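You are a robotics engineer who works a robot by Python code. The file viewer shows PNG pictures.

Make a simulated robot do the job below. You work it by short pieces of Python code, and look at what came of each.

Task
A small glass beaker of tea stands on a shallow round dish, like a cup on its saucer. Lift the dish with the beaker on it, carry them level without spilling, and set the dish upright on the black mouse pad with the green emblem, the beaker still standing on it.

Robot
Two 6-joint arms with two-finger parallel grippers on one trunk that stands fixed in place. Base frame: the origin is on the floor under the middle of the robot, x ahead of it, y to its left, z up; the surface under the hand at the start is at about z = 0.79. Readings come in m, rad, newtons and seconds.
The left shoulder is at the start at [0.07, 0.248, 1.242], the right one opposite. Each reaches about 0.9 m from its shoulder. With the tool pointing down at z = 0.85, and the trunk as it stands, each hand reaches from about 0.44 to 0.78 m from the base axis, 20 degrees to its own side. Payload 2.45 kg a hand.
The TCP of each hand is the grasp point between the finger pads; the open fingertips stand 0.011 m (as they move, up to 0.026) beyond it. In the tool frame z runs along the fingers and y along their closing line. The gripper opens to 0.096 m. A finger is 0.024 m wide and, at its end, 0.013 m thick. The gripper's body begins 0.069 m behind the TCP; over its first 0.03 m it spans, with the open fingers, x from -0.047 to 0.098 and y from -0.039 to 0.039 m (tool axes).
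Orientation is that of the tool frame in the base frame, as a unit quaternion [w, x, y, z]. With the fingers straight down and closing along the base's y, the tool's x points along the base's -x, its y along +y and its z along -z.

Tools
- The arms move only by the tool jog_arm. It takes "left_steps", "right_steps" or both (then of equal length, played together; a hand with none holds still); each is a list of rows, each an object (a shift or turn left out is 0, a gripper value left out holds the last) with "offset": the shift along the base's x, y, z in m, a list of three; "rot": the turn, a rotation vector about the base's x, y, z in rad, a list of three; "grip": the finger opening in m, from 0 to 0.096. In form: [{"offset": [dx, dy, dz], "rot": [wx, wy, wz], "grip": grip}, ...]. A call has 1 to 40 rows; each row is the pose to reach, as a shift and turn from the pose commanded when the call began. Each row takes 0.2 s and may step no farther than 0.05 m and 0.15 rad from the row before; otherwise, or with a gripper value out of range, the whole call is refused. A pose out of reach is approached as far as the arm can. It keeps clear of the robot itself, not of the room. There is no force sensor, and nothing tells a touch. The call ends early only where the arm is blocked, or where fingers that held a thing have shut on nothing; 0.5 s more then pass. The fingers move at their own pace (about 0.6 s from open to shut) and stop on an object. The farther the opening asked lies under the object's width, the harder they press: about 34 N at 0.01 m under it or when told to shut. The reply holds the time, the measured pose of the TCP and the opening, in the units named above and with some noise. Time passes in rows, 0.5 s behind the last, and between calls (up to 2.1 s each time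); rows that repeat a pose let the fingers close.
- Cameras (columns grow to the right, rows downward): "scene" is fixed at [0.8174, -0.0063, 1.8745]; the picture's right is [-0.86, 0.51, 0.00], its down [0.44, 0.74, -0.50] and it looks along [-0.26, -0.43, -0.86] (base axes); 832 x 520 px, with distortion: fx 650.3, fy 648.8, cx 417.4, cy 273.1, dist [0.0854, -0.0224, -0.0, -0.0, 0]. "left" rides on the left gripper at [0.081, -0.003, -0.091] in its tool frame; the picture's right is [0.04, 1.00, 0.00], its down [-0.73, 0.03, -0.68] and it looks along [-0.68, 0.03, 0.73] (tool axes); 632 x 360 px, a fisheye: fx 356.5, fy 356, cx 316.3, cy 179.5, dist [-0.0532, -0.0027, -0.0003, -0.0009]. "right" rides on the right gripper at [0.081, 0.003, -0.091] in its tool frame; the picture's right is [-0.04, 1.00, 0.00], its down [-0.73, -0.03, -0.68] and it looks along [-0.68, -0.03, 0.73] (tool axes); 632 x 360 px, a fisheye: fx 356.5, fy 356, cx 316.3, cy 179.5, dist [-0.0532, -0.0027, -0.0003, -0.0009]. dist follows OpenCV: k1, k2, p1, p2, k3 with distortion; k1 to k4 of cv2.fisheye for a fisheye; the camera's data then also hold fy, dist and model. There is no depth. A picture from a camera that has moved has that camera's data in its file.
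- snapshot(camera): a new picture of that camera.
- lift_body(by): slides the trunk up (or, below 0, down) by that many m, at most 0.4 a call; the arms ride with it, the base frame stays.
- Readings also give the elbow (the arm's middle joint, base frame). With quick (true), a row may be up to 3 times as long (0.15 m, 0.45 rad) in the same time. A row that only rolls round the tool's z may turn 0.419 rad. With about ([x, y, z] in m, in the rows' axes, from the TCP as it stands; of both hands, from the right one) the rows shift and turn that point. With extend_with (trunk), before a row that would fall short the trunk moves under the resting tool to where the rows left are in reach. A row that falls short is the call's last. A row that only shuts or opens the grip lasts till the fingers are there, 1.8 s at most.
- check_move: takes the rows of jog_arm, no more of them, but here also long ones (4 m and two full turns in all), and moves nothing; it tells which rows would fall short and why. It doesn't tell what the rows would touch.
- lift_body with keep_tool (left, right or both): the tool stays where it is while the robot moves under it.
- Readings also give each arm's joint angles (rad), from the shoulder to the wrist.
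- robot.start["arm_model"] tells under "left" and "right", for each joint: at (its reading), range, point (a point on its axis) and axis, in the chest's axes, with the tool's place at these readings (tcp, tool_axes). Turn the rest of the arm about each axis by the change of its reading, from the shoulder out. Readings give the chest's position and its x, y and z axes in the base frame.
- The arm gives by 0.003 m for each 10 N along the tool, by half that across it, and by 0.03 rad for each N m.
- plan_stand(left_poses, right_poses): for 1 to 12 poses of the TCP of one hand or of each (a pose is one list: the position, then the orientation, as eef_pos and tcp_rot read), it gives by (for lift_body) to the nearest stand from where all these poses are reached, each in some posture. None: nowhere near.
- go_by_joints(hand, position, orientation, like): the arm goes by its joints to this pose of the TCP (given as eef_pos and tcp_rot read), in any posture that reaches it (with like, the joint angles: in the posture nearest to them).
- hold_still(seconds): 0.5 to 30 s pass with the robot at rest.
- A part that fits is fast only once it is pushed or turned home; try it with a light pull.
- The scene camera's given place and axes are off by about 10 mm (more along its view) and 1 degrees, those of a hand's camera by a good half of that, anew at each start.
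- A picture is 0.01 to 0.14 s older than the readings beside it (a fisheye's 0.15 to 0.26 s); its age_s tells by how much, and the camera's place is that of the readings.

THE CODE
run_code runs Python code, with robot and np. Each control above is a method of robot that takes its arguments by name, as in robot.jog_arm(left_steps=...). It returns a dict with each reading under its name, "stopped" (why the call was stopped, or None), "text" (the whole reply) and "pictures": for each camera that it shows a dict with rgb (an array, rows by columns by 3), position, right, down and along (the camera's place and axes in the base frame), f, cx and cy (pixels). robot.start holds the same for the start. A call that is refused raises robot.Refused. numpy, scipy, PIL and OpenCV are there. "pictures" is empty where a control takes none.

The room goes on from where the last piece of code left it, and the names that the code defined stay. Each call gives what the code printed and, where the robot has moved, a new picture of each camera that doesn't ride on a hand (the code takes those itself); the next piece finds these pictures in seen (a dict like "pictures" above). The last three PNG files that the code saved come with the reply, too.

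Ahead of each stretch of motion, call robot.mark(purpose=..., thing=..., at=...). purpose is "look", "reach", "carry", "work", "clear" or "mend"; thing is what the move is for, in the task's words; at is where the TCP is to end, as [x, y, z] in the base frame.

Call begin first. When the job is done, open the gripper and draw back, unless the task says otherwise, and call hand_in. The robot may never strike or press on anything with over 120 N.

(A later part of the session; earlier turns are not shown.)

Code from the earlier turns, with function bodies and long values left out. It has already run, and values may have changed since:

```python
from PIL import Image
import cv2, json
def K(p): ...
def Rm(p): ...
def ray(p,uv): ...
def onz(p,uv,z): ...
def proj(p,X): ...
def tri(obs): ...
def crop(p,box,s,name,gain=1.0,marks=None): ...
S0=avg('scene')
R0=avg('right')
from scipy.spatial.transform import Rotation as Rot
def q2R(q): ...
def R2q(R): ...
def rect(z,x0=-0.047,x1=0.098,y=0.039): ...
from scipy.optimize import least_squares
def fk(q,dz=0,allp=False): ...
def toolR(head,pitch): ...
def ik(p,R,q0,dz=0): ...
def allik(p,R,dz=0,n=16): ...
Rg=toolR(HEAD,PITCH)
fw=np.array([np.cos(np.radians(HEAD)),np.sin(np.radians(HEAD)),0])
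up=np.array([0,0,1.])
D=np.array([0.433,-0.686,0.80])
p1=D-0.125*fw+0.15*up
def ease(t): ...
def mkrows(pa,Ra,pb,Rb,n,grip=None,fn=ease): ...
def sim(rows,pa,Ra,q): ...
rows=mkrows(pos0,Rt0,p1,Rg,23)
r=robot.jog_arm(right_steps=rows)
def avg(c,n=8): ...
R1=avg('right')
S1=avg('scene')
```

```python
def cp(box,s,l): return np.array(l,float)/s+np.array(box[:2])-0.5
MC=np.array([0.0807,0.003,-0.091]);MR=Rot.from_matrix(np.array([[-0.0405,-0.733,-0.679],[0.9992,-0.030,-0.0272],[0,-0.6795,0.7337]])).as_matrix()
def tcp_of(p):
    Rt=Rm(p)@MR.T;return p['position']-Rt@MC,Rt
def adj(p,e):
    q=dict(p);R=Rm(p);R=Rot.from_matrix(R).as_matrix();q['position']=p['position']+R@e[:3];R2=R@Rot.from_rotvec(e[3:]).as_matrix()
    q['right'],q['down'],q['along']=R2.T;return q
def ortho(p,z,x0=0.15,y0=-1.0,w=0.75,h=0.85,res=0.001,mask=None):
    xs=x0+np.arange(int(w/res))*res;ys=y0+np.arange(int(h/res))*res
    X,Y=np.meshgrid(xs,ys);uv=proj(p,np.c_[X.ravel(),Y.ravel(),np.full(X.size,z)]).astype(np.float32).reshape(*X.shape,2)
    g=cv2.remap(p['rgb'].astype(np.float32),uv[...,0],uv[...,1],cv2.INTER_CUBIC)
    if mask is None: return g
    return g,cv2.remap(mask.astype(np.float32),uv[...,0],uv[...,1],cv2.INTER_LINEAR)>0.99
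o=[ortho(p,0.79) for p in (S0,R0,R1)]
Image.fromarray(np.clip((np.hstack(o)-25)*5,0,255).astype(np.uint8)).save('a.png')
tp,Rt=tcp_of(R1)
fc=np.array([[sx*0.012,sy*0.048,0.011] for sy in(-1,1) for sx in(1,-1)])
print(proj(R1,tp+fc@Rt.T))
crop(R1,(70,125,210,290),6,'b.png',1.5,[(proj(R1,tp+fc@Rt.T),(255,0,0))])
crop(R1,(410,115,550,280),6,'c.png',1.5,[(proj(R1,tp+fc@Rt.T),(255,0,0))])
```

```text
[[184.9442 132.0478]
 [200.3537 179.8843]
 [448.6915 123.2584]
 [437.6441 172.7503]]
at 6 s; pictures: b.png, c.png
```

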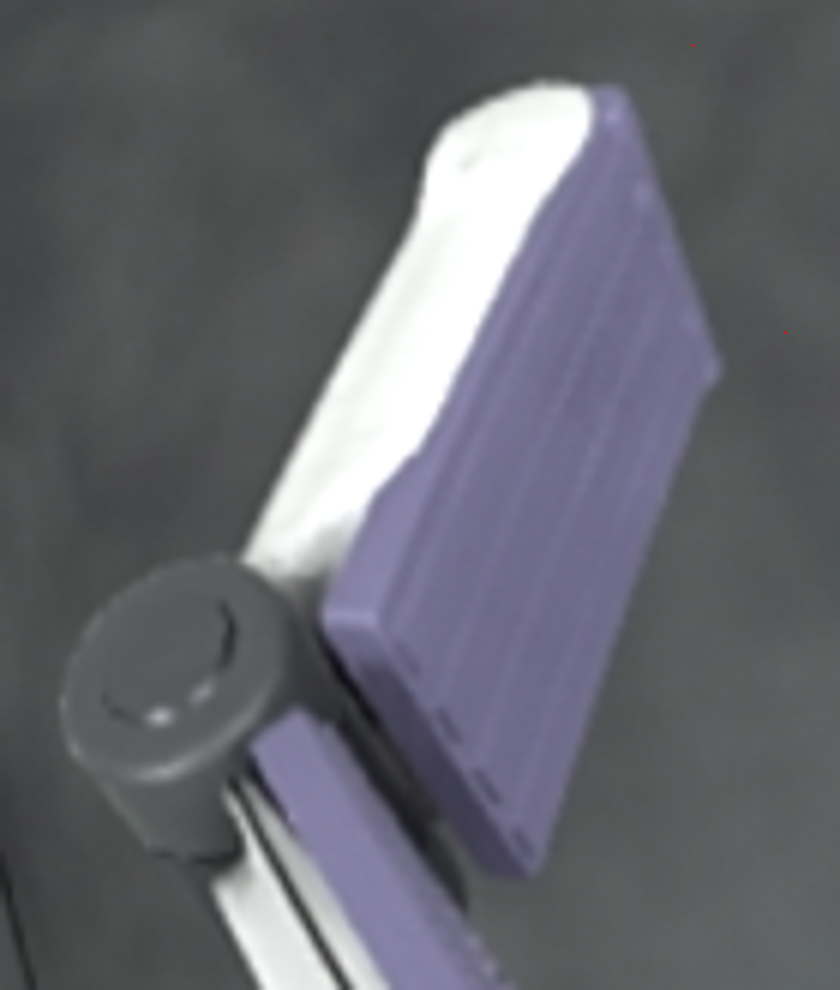

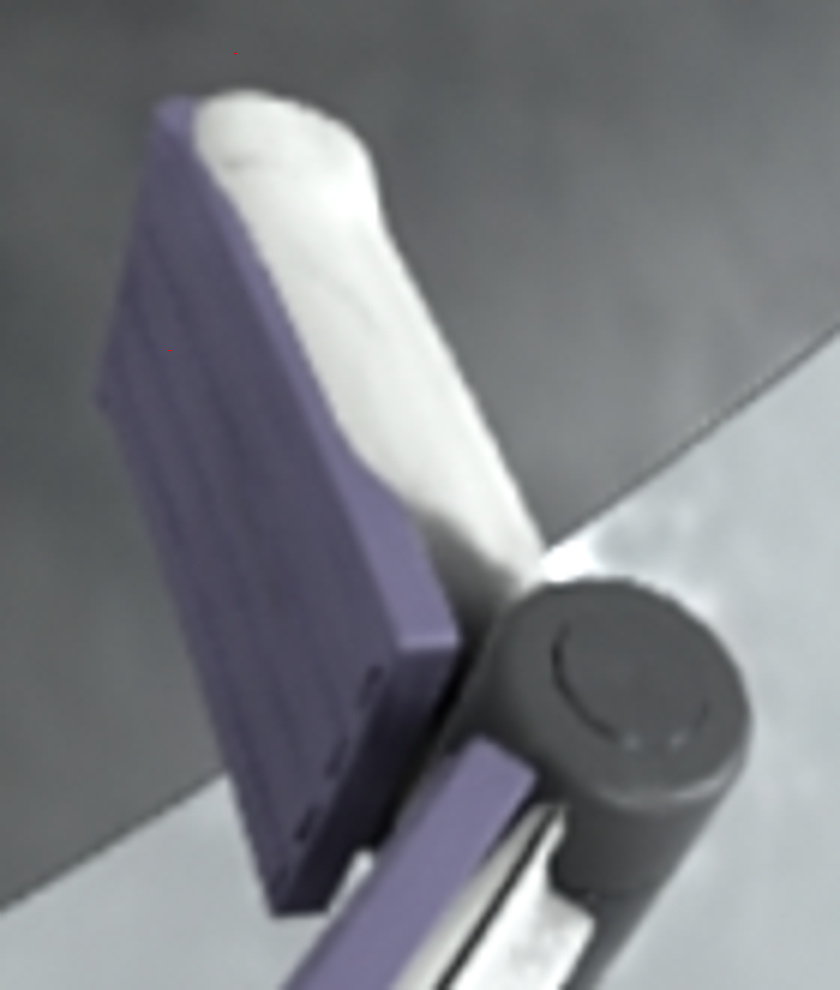

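View /workdir/runs/start0/a.png

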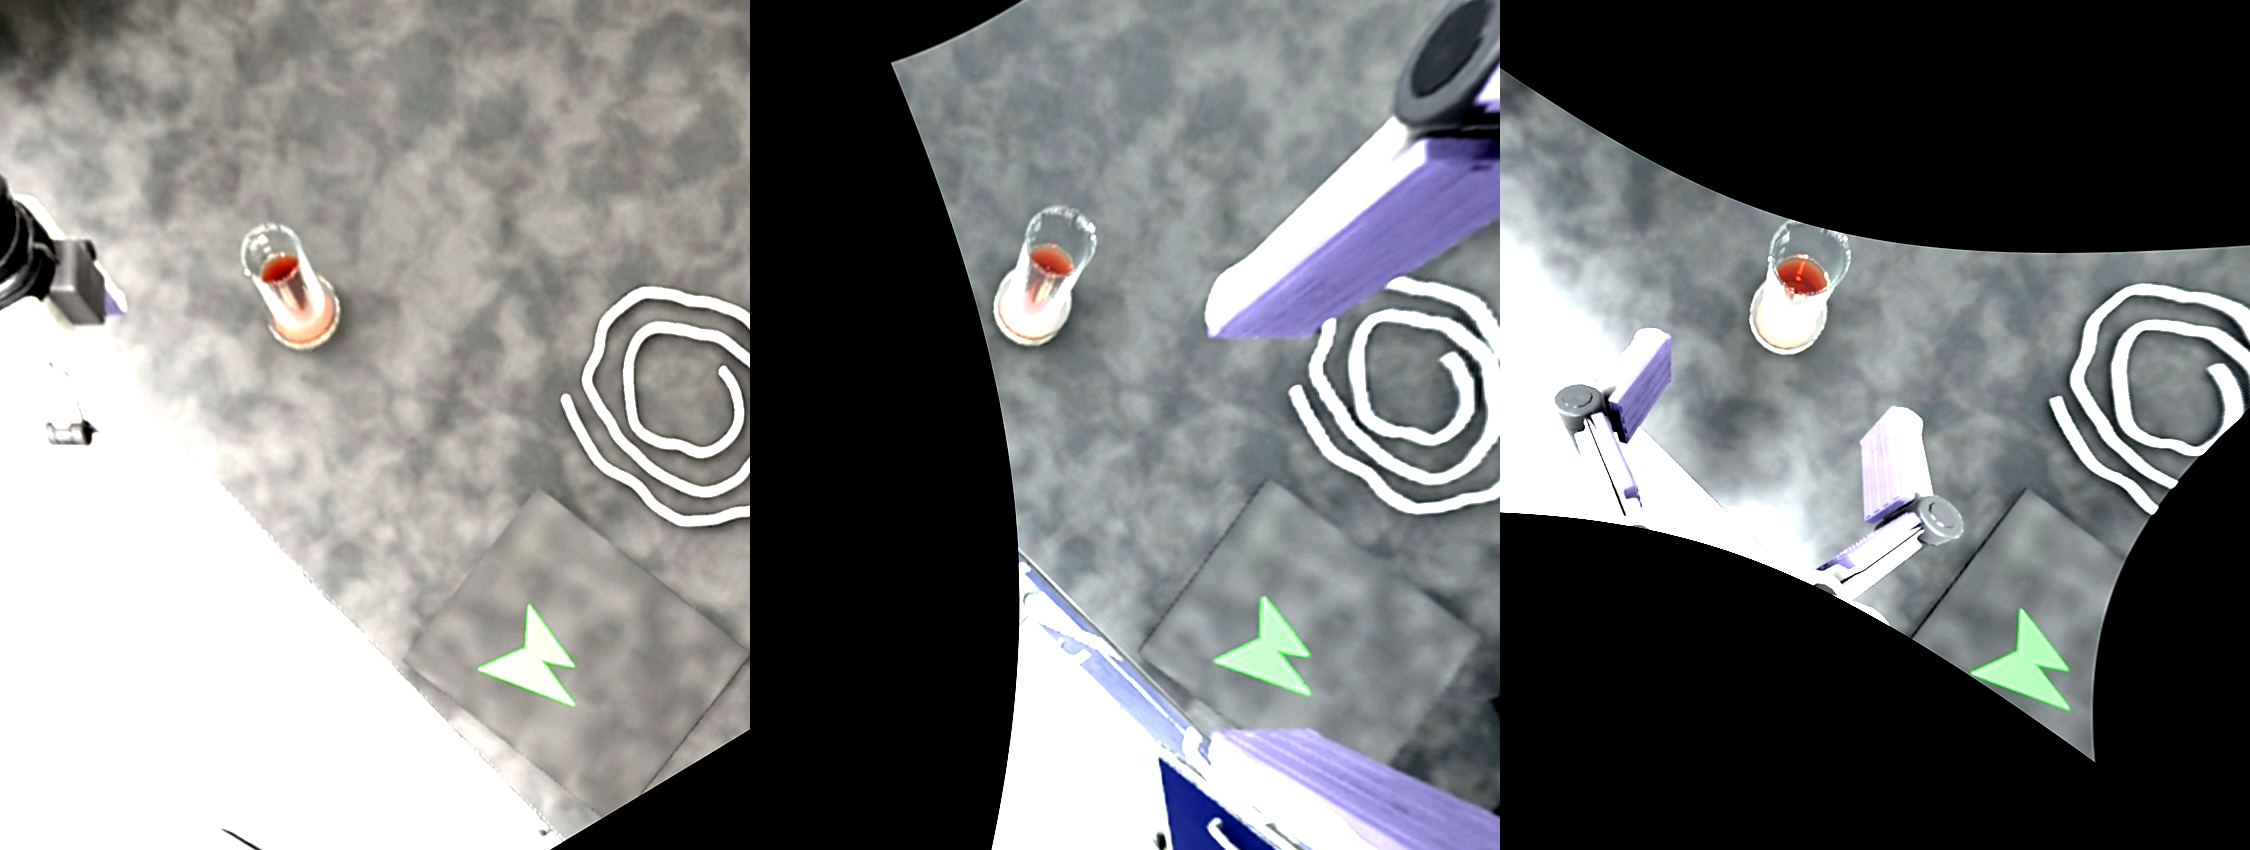

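```python
from scipy import ndimage as ndi
X0,Y0=0.15,-1.0
def tmask(p,hand):
    a=p['rgb'];g=a.mean(2);m=(g<85)&(g>25)&((a.max(2)-a.min(2))<12)
    m=m.astype(np.uint8)
    if hand:
        for poly in [[(135,130),(180,130),(196,188),(168,275),(215,345),(215,360),(105,360),(120,330),(70,245),(95,205)],[(430,122),(480,122),(510,205),(545,230),(480,360),(400,360),(445,265),(418,180)],[(0,340),(632,340),(632,360),(0,360)]]:
            cv2.fillPoly(m,[np.array(poly)],0)
    t=np.linspace(0,2*np.pi,30)
    B=np.array([[D[0]+rr*np.cos(a),D[1]+rr*np.sin(a),z] for rr,z in[(0.058,0.785),(0.042,0.89)] for a in t])
    cv2.fillPoly(m,[cv2.convexHull(proj(p,B).astype(np.int32))],0)
    m[:3]=0;m[-3:]=0;m[:,:3]=0;m[:,-3:]=0
    return ndi.binary_erosion(m,iterations=2)
padpoly=np.array([(0.69,-0.525),(0.53,-0.345),(0.74,-0.16),(0.91,-0.345)])
def bp(p,z,hand):
    g,m=ortho(p,z,mask=tmask(p,hand));g=np.log(np.maximum(g.mean(2),1))
    m=m.astype(np.uint8)
    cv2.fillPoly(m,[((padpoly-[X0,Y0])*1000).astype(np.int32)],0)
    cv2.fillPoly(m,[np.array([(0,240),(600,850),(0,850)])],0)
    cv2.circle(m,(680,400),140,0,-1)
    m=m.astype(np.float32)
    gs=lambda s: ndi.gaussian_filter(g*m,s)/(ndi.gaussian_filter(m,s)+1e-6)
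    return ((gs(1.5)-gs(8))*m).astype(np.float32),m
def match(pa,pb,z,ha,hb,sr=30,h=20,step=20):
    (a,ma),(b,mb)=bp(pa,z,ha),bp(pb,z,hb);out=[]
    for y in range(h+sr,a.shape[0]-h-sr,step):
        for x in range(h+sr,a.shape[1]-h-sr,step):
            if ma[y-h:y+h+1,x-h:x+h+1].mean()<0.97: continue
            c=cv2.matchTemplate(b[y-h-sr:y+h+sr+1,x-h-sr:x+h+sr+1],a[y-h:y+h+1,x-h:x+h+1],cv2.TM_CCOEFF_NORMED)
            j,i=np.unravel_index(c.argmax(),c.shape)
            if c[j,i]<0.8 or min(i,j)==0 or max(i,j)==2*sr: continue
            if mb[y+j-sr-h:y+j-sr+h+1,x+i-sr-h:x+i-sr+h+1].mean()<0.97: continue
            gx=np.array([c[j,i+1]-c[j,i-1],c[j+1,i]-c[j-1,i]])/2
            hxy=(c[j+1,i+1]+c[j-1,i-1]-c[j+1,i-1]-c[j-1,i+1])/4
            H=np.array([[c[j,i+1]+c[j,i-1]-2*c[j,i],hxy],[hxy,c[j+1,i]+c[j-1,i]-2*c[j,i]]])
            d=-np.linalg.solve(H,gx)
            if np.abs(d).max()>1.5: continue
            out.append((x,y,x+i-sr+d[0],y+j-sr+d[1]))
    if not out: return np.zeros((0,2)),np.zeros((0,2))
    o=np.array(out)*0.001+[X0,Y0,X0,Y0];zz=np.full(len(o),z)
    return proj(pa,np.c_[o[:,:2],zz]),proj(pb,np.c_[o[:,2:],zz])
V={'S':S0,'R0':R0,'R1':R1}
M={}
for a,b in [('R0','S'),('R1','S'),('R1','R0')]:
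    M[a,b]=match(V[a],V[b],0.785,a!='S',b!='S');print(a,b,len(M[a,b][0]))
EM={'R1':cp((0,170),6,[(212,700),(201,905),(345,1128),(54,1014),(147,915),(62,860),(331,78)]),
'R0':cp((260,75),6,[(511,514),(682,499),(786,345),(877,640),(724,551),(735,642),(52,538)]),
'S':cp((200,250),3,[(517,402),(558,461),(651,452),(533,597),(541,499),(497,536),(413,256)])}
FI=np.r_[cp((70,125),6,[(623,88),(722,370),(378,620),(538,877)]),cp((410,115),6,[(158,102),(95,398),(400,650),(272,917)])]
def cams(x):
    C={};k=19
    for n in V:
        if n=='S': C[n]=adj(V[n],x[6:12])
        else: C[n]=adj(adj(V[n],x[k:k+6]),x[:6]);k+=6
    return C
def resid(x,parts=False):
    C=cams(x);z=x[12];res={}
    for (a,b),(ua,ub) in M.items():
        if len(ua): res[a,b]=(proj(C[b],onz(C[a],ua,z))-ub).ravel()/0.7
    for a in EM:
        if a!='S': res['em'+a]=(proj(C[a],onz(C['S'],EM['S'],z+x[13]))-EM[a]).ravel()/0.8
    tp,Rt=tcp_of(R1)
    fc=np.array([[sx*w,sy*yy,zz] for sy in(-1,1) for w,yy,zz in[(x[14],0.048,x[17]),(x[15],x[18],x[16])] for sx in(1,-1)])
    res['fi']=(proj(adj(R1,x[:6]),tp+fc@Rt.T)-FI).ravel()/0.7
    res['pr']=np.r_[x[:3]/0.004,x[3:6]/0.008,x[6:9]/0.01,x[9:12]/0.015,(x[13]-0.003)/0.002,(x[14]-0.012)/0.0007,(x[15]-0.012)/0.0007,(x[17]-0.011)/0.0007,(x[18]-0.048)/0.0005,(x[19:].reshape(-1,6)/([0.0006]*3+[0.002]*3)).ravel()]
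    return res if parts else np.concatenate(list(res.values()))
def solve():
    x0=np.r_[np.zeros(12),0.785,0.003,0.012,0.012,-0.025,0.011,0.048,np.zeros(6*(len(V)-1))]
    s=least_squares(resid,x0,loss='soft_l1',x_scale=0.001)
    sd=np.sqrt(np.diag(np.linalg.inv(s.jac.T@s.jac)))
    print('hand',s.x[:6],sd[:6],'\nscene',s.x[6:12],'\nz..',s.x[12:19],sd[12:19],'\n',s.x[19:].reshape(-1,6))
    print({k:round(float(np.sqrt(np.mean(v**2))),2) for k,v in resid(s.x,True).items()})
    return s.x
xs=solve();C=cams(xs)
for a,b in M: M[a,b]=match(C[a],C[b],xs[12],a!='S',b!='S',sr=5)
xs=solve();C=cams(xs)
```

```text
R0 S 193
R1 S 114
R1 R0 43
hand [ 0.0039 -0.0031 -0.0011 -0.0044  0.0073 -0.0062] [0.0003 0.0006 0.0007 0.0021 0.0018 0.0016] 
scene [0.011  0.0005 0.0167 0.0081 0.0061 0.0141] 
z.. [ 0.7916  0.0031  0.0121  0.0115 -0.0316  0.0105  0.0493] [0.0024 0.0006 0.0002 0.0002 0.0008 0.0008 0.0002] 
 [[-0.0002  0.0002 -0.0003 -0.0009 -0.     -0.0007]
 [-0.0001  0.0002  0.0004 -0.0001 -0.0004  0.0007]]
{('R0', 'S'): 0.3, ('R1', 'S'): 0.24, ('R1', 'R0'): 0.27, 'emR1': 1.2, 'emR0': 0.7, 'fi': 0.36, 'pr': 0.78}
hand [ 0.0039 -0.003  -0.0012 -0.0043  0.0072 -0.006 ] [0.0003 0.0006 0.0007 0.002  0.0018 0.0016] 
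scene [ 0.0103 -0.0002  0.0163  0.0076  0.0066  0.0141] 
z.. [ 0.7916  0.0032  0.0121  0.0115 -0.0317  0.0105  0.0493] [0.0025 0.0005 0.0002 0.0002 0.0008 0.0008 0.0002] 
 [[-0.0002  0.0002 -0.0004 -0.0013  0.0001 -0.0005]
 [-0.0001  0.0002  0.0004  0.0001 -0.0006  0.0008]]
{('R0', 'S'): 0.3, ('R1', 'S'): 0.23, ('R1', 'R0'): 0.23, 'emR1': 1.2, 'emR0': 0.71, 'fi': 0.36, 'pr': 0.79}
at 6 s; pictures: none, as the robot has not moved
```

```python
ZT=xs[12]
def circ(c,rr,z,n=90):
    t=np.linspace(0,2*np.pi,n,endpoint=False);return np.c_[c[0]+rr*np.cos(t),c[1]+rr*np.sin(t),np.full(n,z)]
def fitc(P):
    A=np.c_[2*P[:,:2],np.ones(len(P))];s=np.linalg.lstsq(A,(P[:,:2]**2).sum(1),rcond=None)[0]
    rr=np.sqrt(s[2]+s[0]**2+s[1]**2);return s[:2],round(rr,4),round(float(np.std(np.linalg.norm(P[:,:2]-s[:2],axis=1))),4)
outer={'R1':cp((230,0),6,[(250,470),(272,560),(330,636),(410,686),(500,699),(590,682),(680,631),(740,560),(761,460)]),
'R0':cp((60,0),9,[(420,183),(480,127),(560,93),(640,102),(720,152),(780,232),(805,320),(792,395),(760,455)]),
'S':cp((360,160),12,[(268,660),(295,735),(360,795),(470,826),(580,808),(660,752),(707,675)])}
pink={'R1':cp((230,0),6,[(303,485),(325,565),(390,625),(490,652),(600,628),(680,555),(711,465)]),
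'R0':cp((60,0),9,[(465,210),(520,160),(590,138),(660,168),(730,245),(756,335),(735,425),(680,475)]),
'S':cp((360,160),12,[(312,650),(335,715),(400,768),(490,785),(580,765),(645,712),(672,645)])}
top={'R1':cp((230,0),6,[(237,140),(268,70),(310,17),(690,40),(728,120),(715,200),(600,295),(490,325),(380,305),(270,230)]),
'R0':cp((60,0),9,[(148,540),(175,440),(240,388),(330,380),(430,445),(482,570),(462,665),(400,745),(305,750),(185,665)]),
'S':cp((360,160),12,[(303,340),(335,260),(480,200),(590,235),(655,350),(600,440),(480,472),(380,450)])}
for nm,d,zs in [('outer',outer,[0,0.005,0.01]),('pink',pink,[0,0.005,0.01]),('top',top,[0.08,0.09,0.1])]:
    for z in zs:
        print(nm,z,[fitc(onz(C[k],d[k],ZT+z)) for k in d])
o=[ortho(C[k],ZT,0.375,-0.75,0.12,0.12,0.0002) for k in C]
Image.fromarray(np.clip((np.hstack(o)-20)*2.5,0,255).astype(np.uint8)).save('a.png')
```

```text
outer 0 [(array([ 0.4317, -0.6863]), np.float64(0.0378), 0.0004), (array([ 0.4318, -0.6865]), np.float64(0.0373), 0.0004), (array([ 0.4293, -0.6871]), np.float64(0.0371), 0.0003)]
outer 0.005 [(array([ 0.4307, -0.6837]), np.float64(0.0371), 0.0004), (array([ 0.4304, -0.6833]), np.float64(0.0369), 0.0004), (array([ 0.4311, -0.6839]), np.float64(0.0369), 0.0003)]
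outer 0.01 [(array([ 0.4298, -0.6812]), np.float64(0.0364), 0.0003), (array([ 0.429 , -0.6802]), np.float64(0.0364), 0.0004), (array([ 0.4328, -0.6807]), np.float64(0.0368), 0.0003)]
pink 0 [(array([ 0.4317, -0.6857]), np.float64(0.0302), 0.0003), (array([ 0.4323, -0.6861]), np.float64(0.0294), 0.0006), (array([ 0.4282, -0.6879]), np.float64(0.0303), 0.0002)]
pink 0.005 [(array([ 0.4307, -0.6832]), np.float64(0.0296), 0.0003), (array([ 0.4309, -0.683 ]), np.float64(0.029), 0.0006), (array([ 0.4299, -0.6847]), np.float64(0.0302), 0.0002)]
pink 0.01 [(array([ 0.4298, -0.6806]), np.float64(0.0291), 0.0003), (array([ 0.4295, -0.6799]), np.float64(0.0287), 0.0006), (array([ 0.4317, -0.6816]), np.float64(0.0301), 0.0002)]
top 0.08 [(array([ 0.4325, -0.6893]), np.float64(0.0283), 0.0003), (array([ 0.4337, -0.6895]), np.float64(0.0281), 0.0004), (array([ 0.4275, -0.6888]), np.float64(0.0277), 0.0005)]
top 0.09 [(array([ 0.4298, -0.6821]), np.float64(0.0269), 0.0003), (array([ 0.4302, -0.6817]), np.float64(0.0273), 0.0004), (array([ 0.4314, -0.6819]), np.float64(0.0274), 0.0005)]
top 0.1 [(array([ 0.427 , -0.6748]), np.float64(0.0255), 0.0003), (array([ 0.4267, -0.6738]), np.float64(0.0264), 0.0004), (array([ 0.4352, -0.6751]), np.float64(0.0272), 0.0005)]
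at 6 s; pictures: a.png
```

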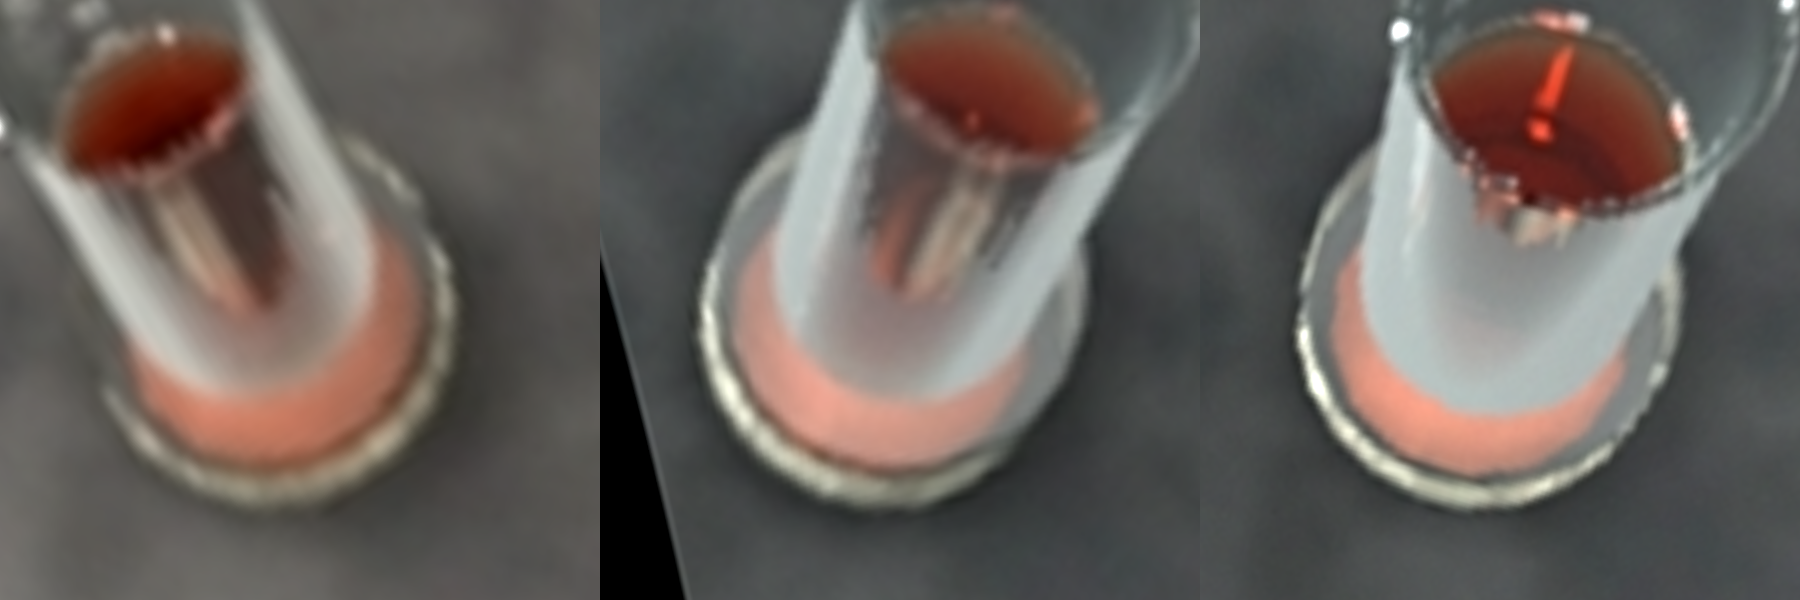

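```python
DC=np.array([0.4306,-0.6837,ZT])
G=DC-0.006*fw+0.023*up
p2=G-0.045*fw+0.025*up
cur=(np.array(r['right_eef_pos'])+tcp_of(R1)[0])/2
robot.mark(purpose='reach',thing='the dish with the beaker',at=G.tolist())
rows=mkrows(cur,Rg,p2,Rg,9,grip=0.088)
r1=r
r=robot.jog_arm(right_steps=rows);print(r['text'],p2);r2=r
```

```text
t: 8.0
left_eef_pos: [0.6805, 0.2472, 1.0475]
left_tcp_rot: [-0.001, 0.0, 1.0, 0.0]
left_finger_gap: 0.0961
left_joint angles: [2.129, 0.0, 0.0, 1.189, 0.0, -0.937, -0.002]
left_elbow: [0.406, 0.2497, 1.4181]
right_eef_pos: [0.4142, -0.6356, 0.8387]
right_tcp_rot: [0.271, 0.718, -0.521, 0.374]
right_finger_gap: 0.0881
right_joint angles: [1.789, 0.794, 0.0, 1.866, -2.621, -1.157, -0.077]
right_elbow: [0.3329, -0.5178, 1.2704]
right joints allow a turn about the tool's z of: [2.967, -2.793]
trunk travel left (down, up): [-0.726, 0.114]
chest position: [0.0051, -0.0022, 1.242]
chest axes: [[1.0, 0.0, -0.0042], [0.0, 1.0, 0.0014], [0.0042, -0.0014, 1.0]] [ 0.4148 -0.6352  0.8396]
at 8 s; pictures: scene
```

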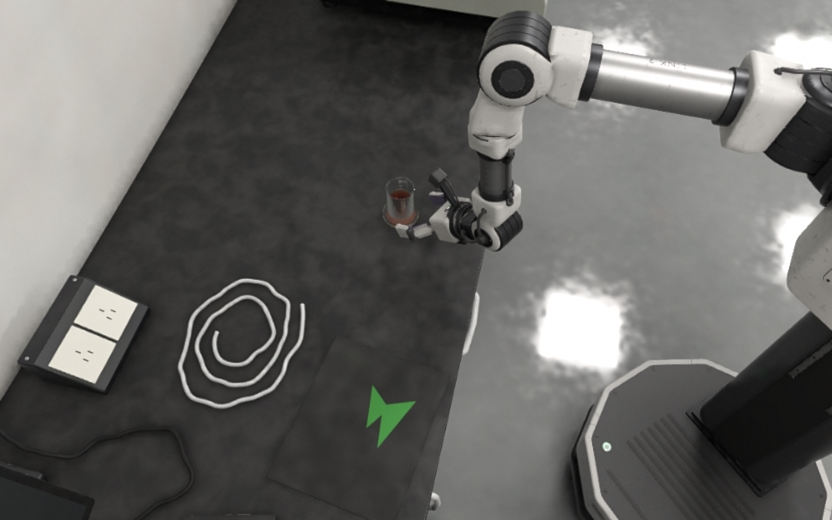

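```python
R2=avg('right');S2=avg('scene',4)
print(tcp_of(R2))
crop(R2,(0,0,632,360),2,'r.png',1.5)
crop(R2,(220,20,400,200),6,'z.png',1.5)
```

```text
(array([ 0.4146, -0.6355,  0.8387]), array([[ 0.1776, -0.9504,  0.2549],
       [-0.5459, -0.3107, -0.7781],
       [ 0.8188, -0.001 , -0.5741]]))
at 8 s; pictures: r.png, z.png
```

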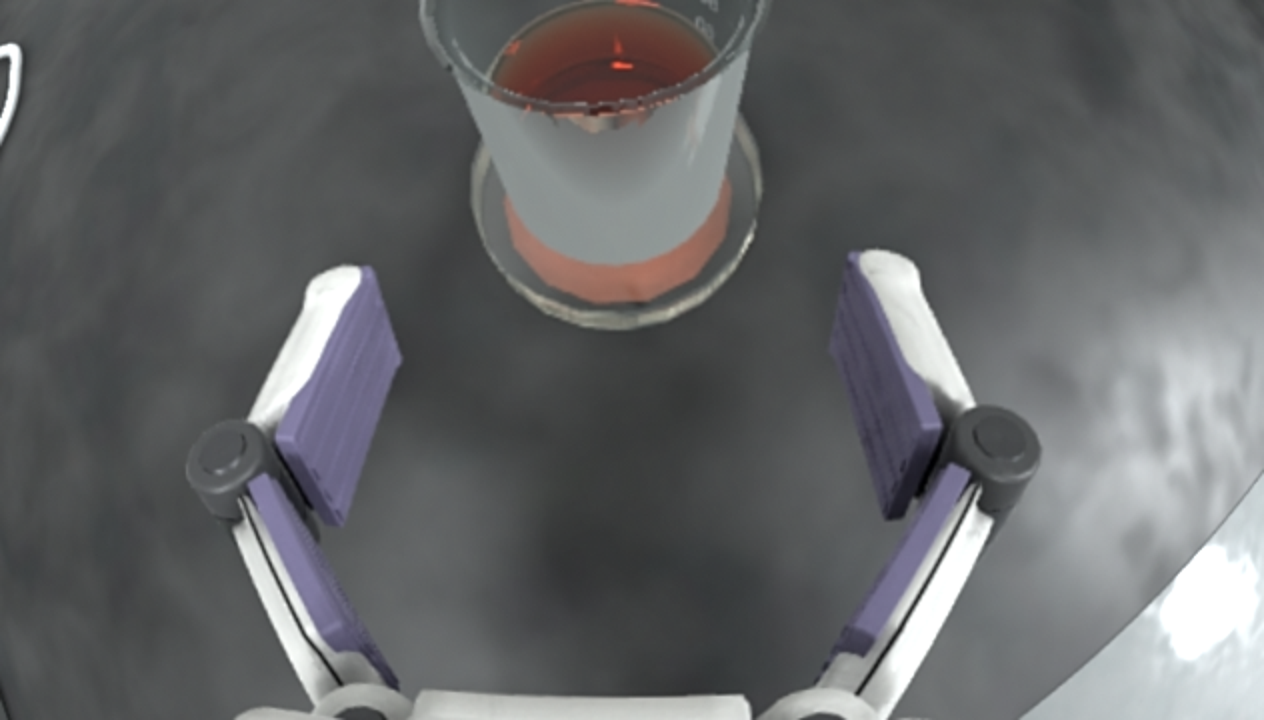

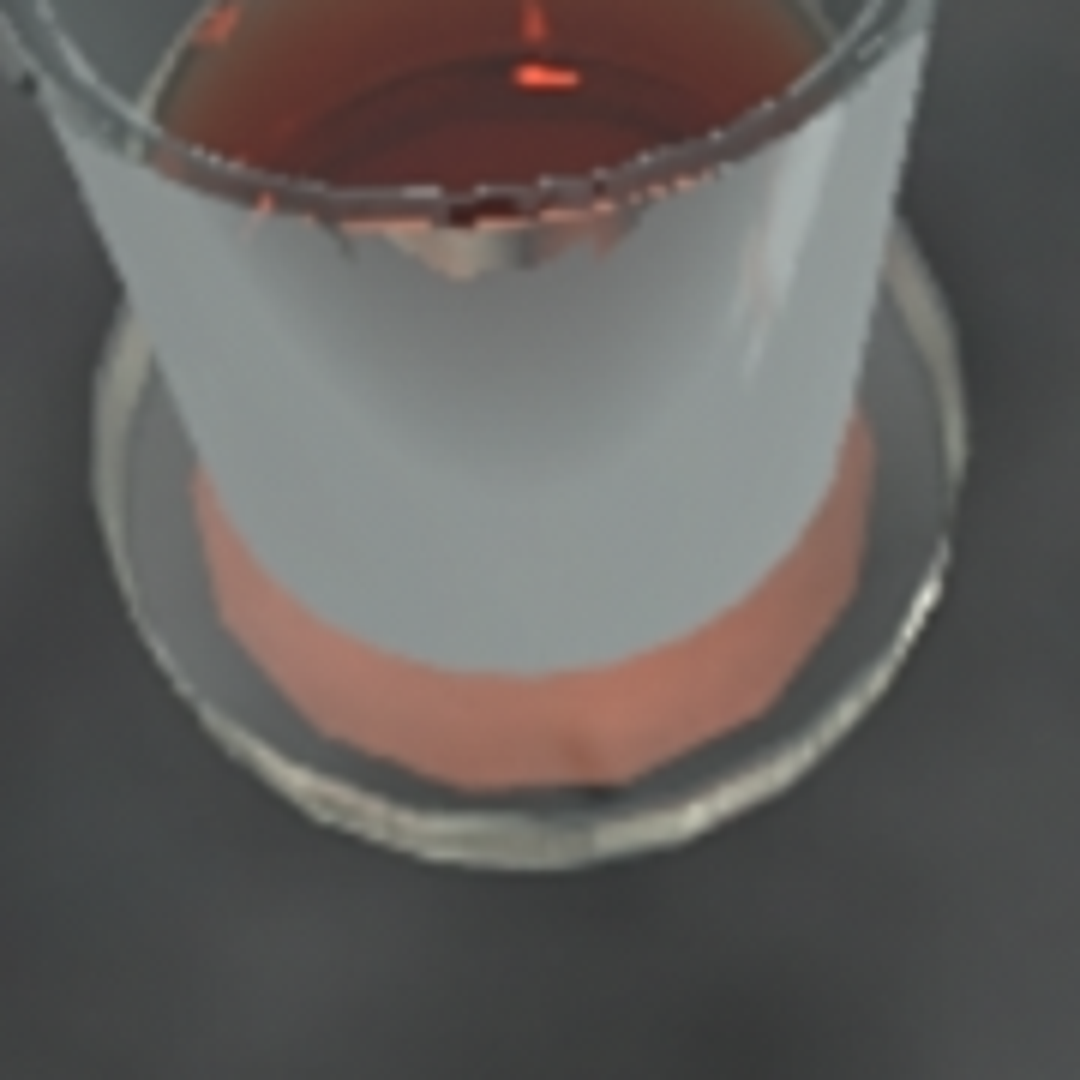

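```python
_t=tmask
def tmask(p,hand):
    m=_t(p,hand).astype(np.uint8)
    if hand:
        for poly in [[(145,125),(192,125),(207,180),(178,268),(215,345),(120,330),(85,225)],[(420,118),(468,118),(530,220),(400,360),(432,260),(408,175)]]:
            cv2.fillPoly(m,[np.array(poly)],0)
    return m>0
V['R2']=R2;C['R2']=adj(R2,xs[:6])
for b in ['S','R0','R1']:
    M['R2',b]=match(C['R2'],C[b],ZT,True,b!='S',sr=6,h=16,step=14);print(b,len(M['R2',b][0]))
xs=solve();C=cams(xs);ZT=xs[12]
outer['R2']=cp((220,20),6,[(92,480),(130,615),(200,720),(320,822),(430,862),(540,872),(690,845),(820,765),(905,665),(948,570),(968,445)])
pink['R2']=cp((220,20),6,[(192,480),(220,620),(322,732),(470,790),(625,782),(765,712),(856,592),(877,450)])
top['R2']=cp((0,0),2,[(419,10),(445,66),(520,105),(595,114),(680,101),(745,48),(770,5)])
for nm,d,zs in [('outer',outer,[0,0.004,0.008]),('pink',pink,[0,0.004,0.008]),('top',top,[0.084,0.088,0.092])]:
    for z in zs:
        print(nm,z,[(fitc(onz(C[k],d[k],ZT+z))[0],float(fitc(onz(C[k],d[k],ZT+z))[1])) for k in d])
crop(R2,(80,115,220,280),6,'b.png',1.5)
crop(R2,(400,110,540,275),6,'c.png',1.5)
crop((R2['rgb']-30),(220,20,400,200),6,'z.png',3,[(proj(C['R2'],circ(DC,0.0362,ZT,200)),(255,0,0)),(proj(C['R2'],circ(DC,0.0362,ZT+0.01,200)),(0,255,0))])
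```

```text
S 148
R0 42
R1 138
hand [ 0.0039 -0.003  -0.0011 -0.0038  0.0068 -0.0058] [0.0002 0.0005 0.0007 0.0016 0.0014 0.0016] 
scene [0.0081 0.002  0.007  0.0077 0.0068 0.0141] 
z.. [ 0.7874  0.0032  0.0121  0.0114 -0.0316  0.0106  0.0493] [0.0013 0.0005 0.0002 0.0002 0.0008 0.0007 0.0002] 
 [[-0.0001  0.0003 -0.0007 -0.0017  0.0005 -0.0007]
 [-0.0001 -0.0004  0.0019  0.0002 -0.0005  0.0006]
 [-0.      0.0009 -0.0001  0.0002 -0.0004  0.0007]]
{('R0', 'S'): 0.3, ('R1', 'S'): 0.22, ('R1', 'R0'): 0.24, ('R2', 'S'): 0.37, ('R2', 'R0'): 0.23, ('R2', 'R1'): 0.5, 'emR1': 1.2, 'emR0': 0.71, 'fi': 0.37, 'pr': 0.9}
outer 0 [(array([ 0.4326, -0.6889]), 0.0382), (array([ 0.4328, -0.6891]), 0.0377), (array([ 0.4303, -0.6897]), 0.0375), (array([ 0.4325, -0.6892]), 0.0388)]
outer 0.004 [(array([ 0.4318, -0.6869]), 0.0376), (array([ 0.4317, -0.6866]), 0.0374), (array([ 0.4317, -0.6871]), 0.0374), (array([ 0.4318, -0.6874]), 0.0379)]
outer 0.008 [(array([ 0.4311, -0.6848]), 0.0371), (array([ 0.4306, -0.6841]), 0.037), (array([ 0.4331, -0.6846]), 0.0372), (array([ 0.431 , -0.6856]), 0.037)]
pink 0 [(array([ 0.4326, -0.6883]), 0.0305), (array([ 0.4332, -0.6887]), 0.0297), (array([ 0.4291, -0.6905]), 0.0307), (array([ 0.4317, -0.6874]), 0.0306)]
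pink 0.004 [(array([ 0.4319, -0.6863]), 0.0301), (array([ 0.4321, -0.6862]), 0.0294), (array([ 0.4305, -0.688 ]), 0.0306), (array([ 0.4309, -0.6857]), 0.0298)]
pink 0.008 [(array([ 0.4311, -0.6842]), 0.0296), (array([ 0.431 , -0.6837]), 0.0291), (array([ 0.4319, -0.6854]), 0.0304), (array([ 0.4302, -0.6839]), 0.0291)]
top 0.084 [(array([ 0.4325, -0.6896]), 0.0282), (array([ 0.4336, -0.6897]), 0.0281), (array([ 0.4297, -0.6893]), 0.0279), (array([ 0.4325, -0.6898]), 0.0292)]
top 0.088 [(array([ 0.4314, -0.6867]), 0.0276), (array([ 0.4322, -0.6865]), 0.0278), (array([ 0.4312, -0.6865]), 0.0278), (array([ 0.431 , -0.6863]), 0.0279)]
top 0.092 [(array([ 0.4304, -0.6838]), 0.027), (array([ 0.4308, -0.6834]), 0.0275), (array([ 0.4328, -0.6838]), 0.0277), (array([ 0.4295, -0.6827]), 0.0266)]
at 8 s; pictures: b.png, c.png, z.png
```

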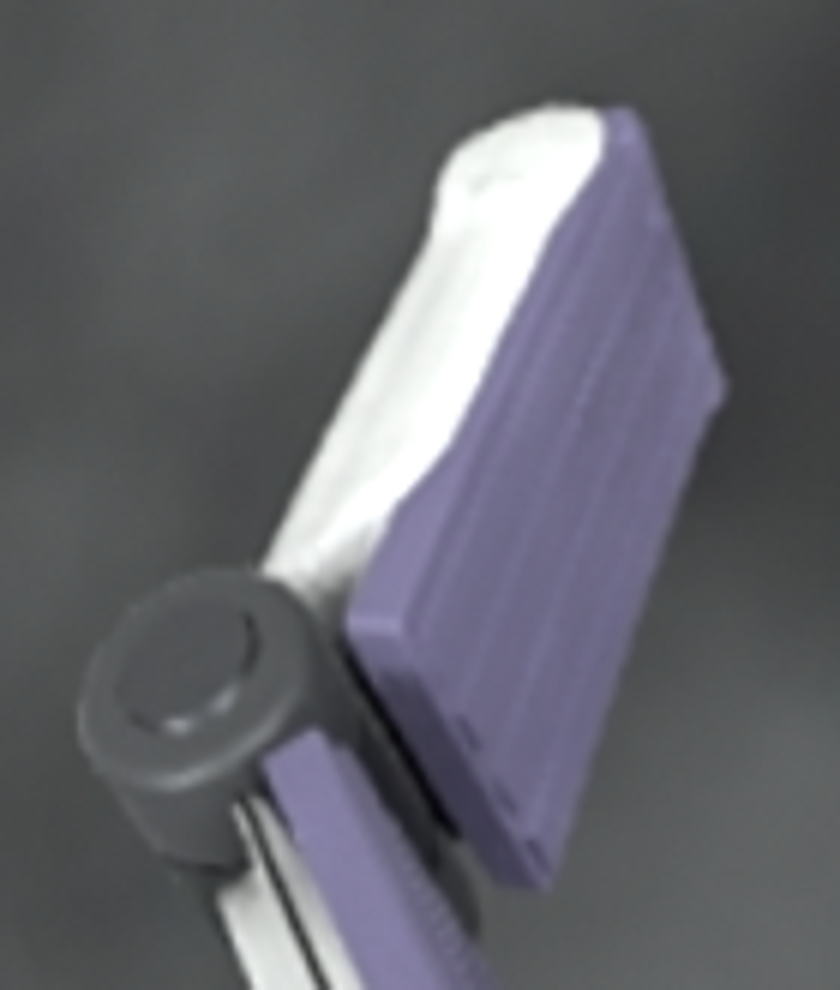

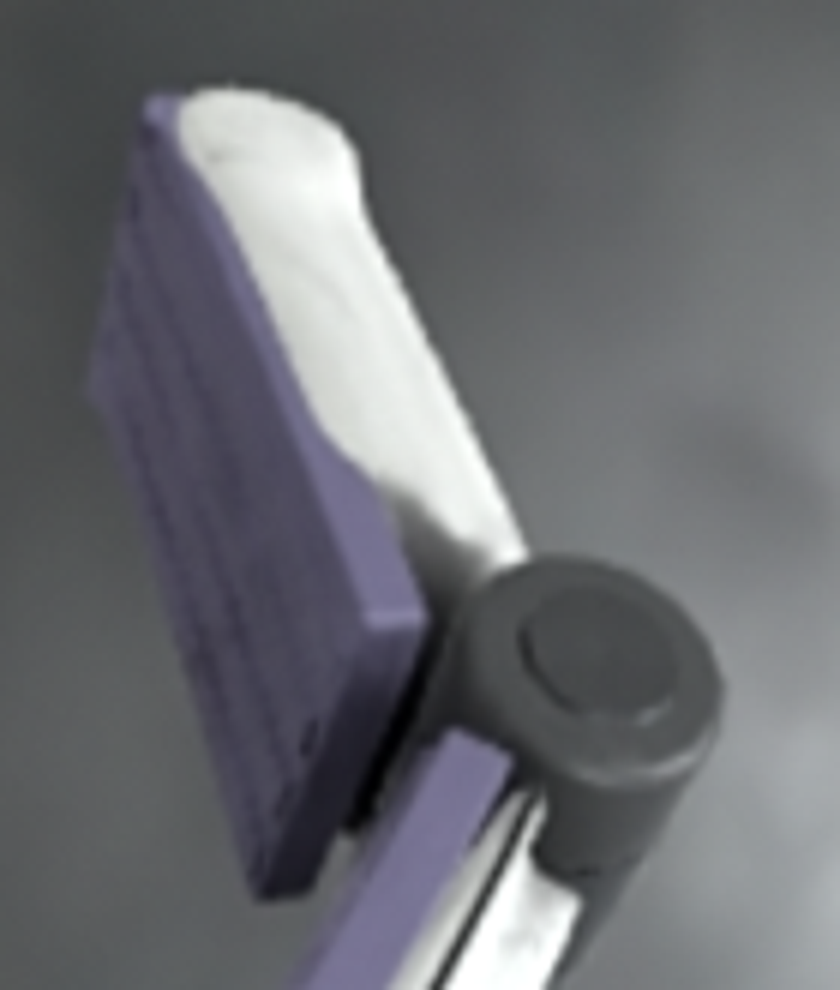

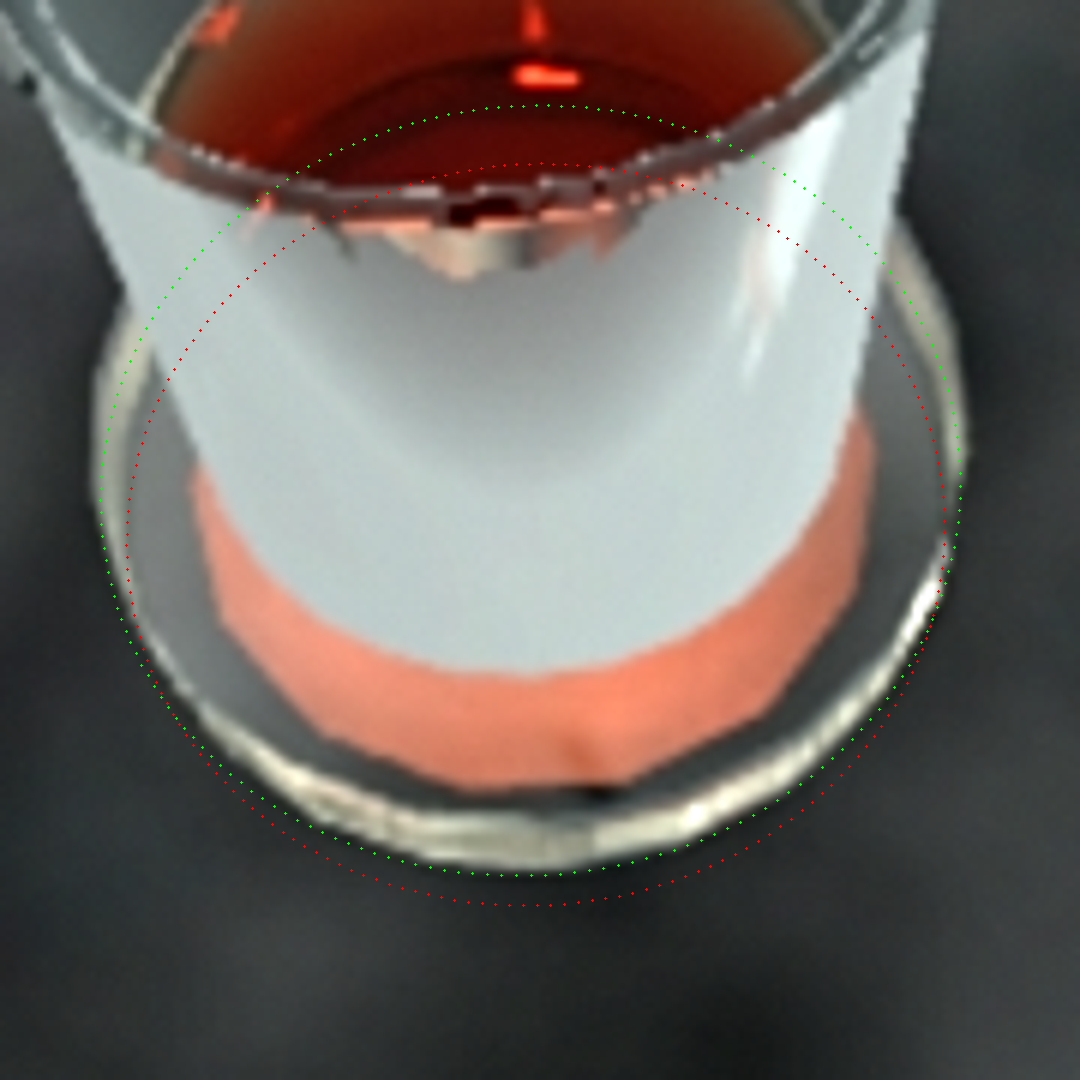

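```python
FI2=np.r_[cp((80,115),6,[(634,108),(728,392),(400,628),(548,886)]),cp((400,110),6,[(146,96),(87,390),(365,620),(255,900)])]
tp,Rt=tcp_of(R2);c2=adj(R2,xs[:6])
def ff(v):
    fc=np.array([[sx*w,sy*yy,zz+v[2]] for sy in(-1,1) for w,yy,zz in[(xs[14],v[0],xs[17]),(xs[15],v[1],xs[16])] for sx in(1,-1)])
    return (proj(c2,tp+fc@Rt.T)-FI2).ravel()
s=least_squares(ff,[0.044,0.044,0.004]);print(s.x,s.fun)
topo=cp((220,20),6,[(125,292),(103,355),(92,420),(91,480),(900,215),(935,275),(958,350),(968,445)])
topi=cp((220,20),6,[(250,735),(330,783),(420,808),(540,817),(660,805),(760,770),(840,710)])
flo=cp((220,20),6,[(155,362),(133,420),(124,500),(888,275),(920,345),(942,430)])
bot=cp((220,20),6,[(240,765),(320,822),(430,862),(540,872),(690,845),(820,765)])
for H in [0.006,0.008,0.01,0.012,0.014,0.016]:
    a=onz(C['R2'],topo,ZT+H);b=onz(C['R2'],topi,ZT+H)
    s=least_squares(lambda v:np.r_[np.linalg.norm(a[:,:2]-v[:2],axis=1)-v[2],np.linalg.norm(b[:,:2]-v[:2],axis=1)-v[2]+0.0015],[0.43,-0.686,0.036])
    print(H,s.x,s.fun.std(),fitc(a))
cc=np.array([0.4314,-0.6862])
for z in [0,0.002,0.004]:
    print(z,np.linalg.norm(onz(C['R2'],flo,ZT+z)[:,:2]-cc,axis=1),np.linalg.norm(onz(C['R2'],bot,ZT+z)[:,:2]-cc,axis=1))
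mk=lambda k:[(proj(C[k],circ(cc,0.0355,ZT,120)),(255,0,0)),(proj(C[k],circ(cc,0.0366,ZT+0.011,120)),(0,255,0))]
crop((R2['rgb']-30),(220,20,400,200),6,'z.png',3,mk('R2'))
crop((S0['rgb']-30),(375,180,425,235),18,'a.png',3,mk('S'))
crop((R0['rgb']-30),(90,0,160,70),14,'b.png',3,mk('R0'))
```

```text
[0.0441 0.0455 0.0037] [ 0.6306  0.1252 -0.273  -0.0566  0.1034 -0.2537  0.1741  0.3958 -0.0843 -0.1341  0.4746  0.072   0.2069  0.3254  0.0301 -0.4159]
0.006 [ 0.4326 -0.6897  0.0387] 0.00041823480868356653 (array([ 0.4333, -0.6912]), np.float64(0.0384), 0.0001)
0.008 [ 0.4322 -0.6888  0.0382] 0.00041499962098749346 (array([ 0.4329, -0.6903]), np.float64(0.0379), 0.0001)
0.01 [ 0.4318 -0.6879  0.0378] 0.00041177325261983276 (array([ 0.4325, -0.6893]), np.float64(0.0374), 0.0001)
0.012 [ 0.4314 -0.6869  0.0373] 0.0004085558974661731 (array([ 0.4321, -0.6884]), np.float64(0.037), 0.0001)
0.014 [ 0.431  -0.686   0.0368] 0.00040534775421548897 (array([ 0.4317, -0.6874]), np.float64(0.0365), 0.0001)
0.016 [ 0.4306 -0.685   0.0364] 0.0004021490264639955 (array([ 0.4313, -0.6865]), np.float64(0.0361), 0.0001)
0 [0.0372 0.0371 0.0366 0.0388 0.0376 0.0369] [0.0361 0.0361 0.036  0.036  0.0363 0.0363]
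0.002 [0.0364 0.0364 0.0361 0.0379 0.037  0.0364] [0.0363 0.0364 0.0365 0.0365 0.0368 0.0366]
0.004 [0.0355 0.0357 0.0357 0.0371 0.0363 0.036 ] [0.0365 0.0368 0.0369 0.037  0.0373 0.037 ]
at 8 s; pictures: z.png, a.png, b.png
```

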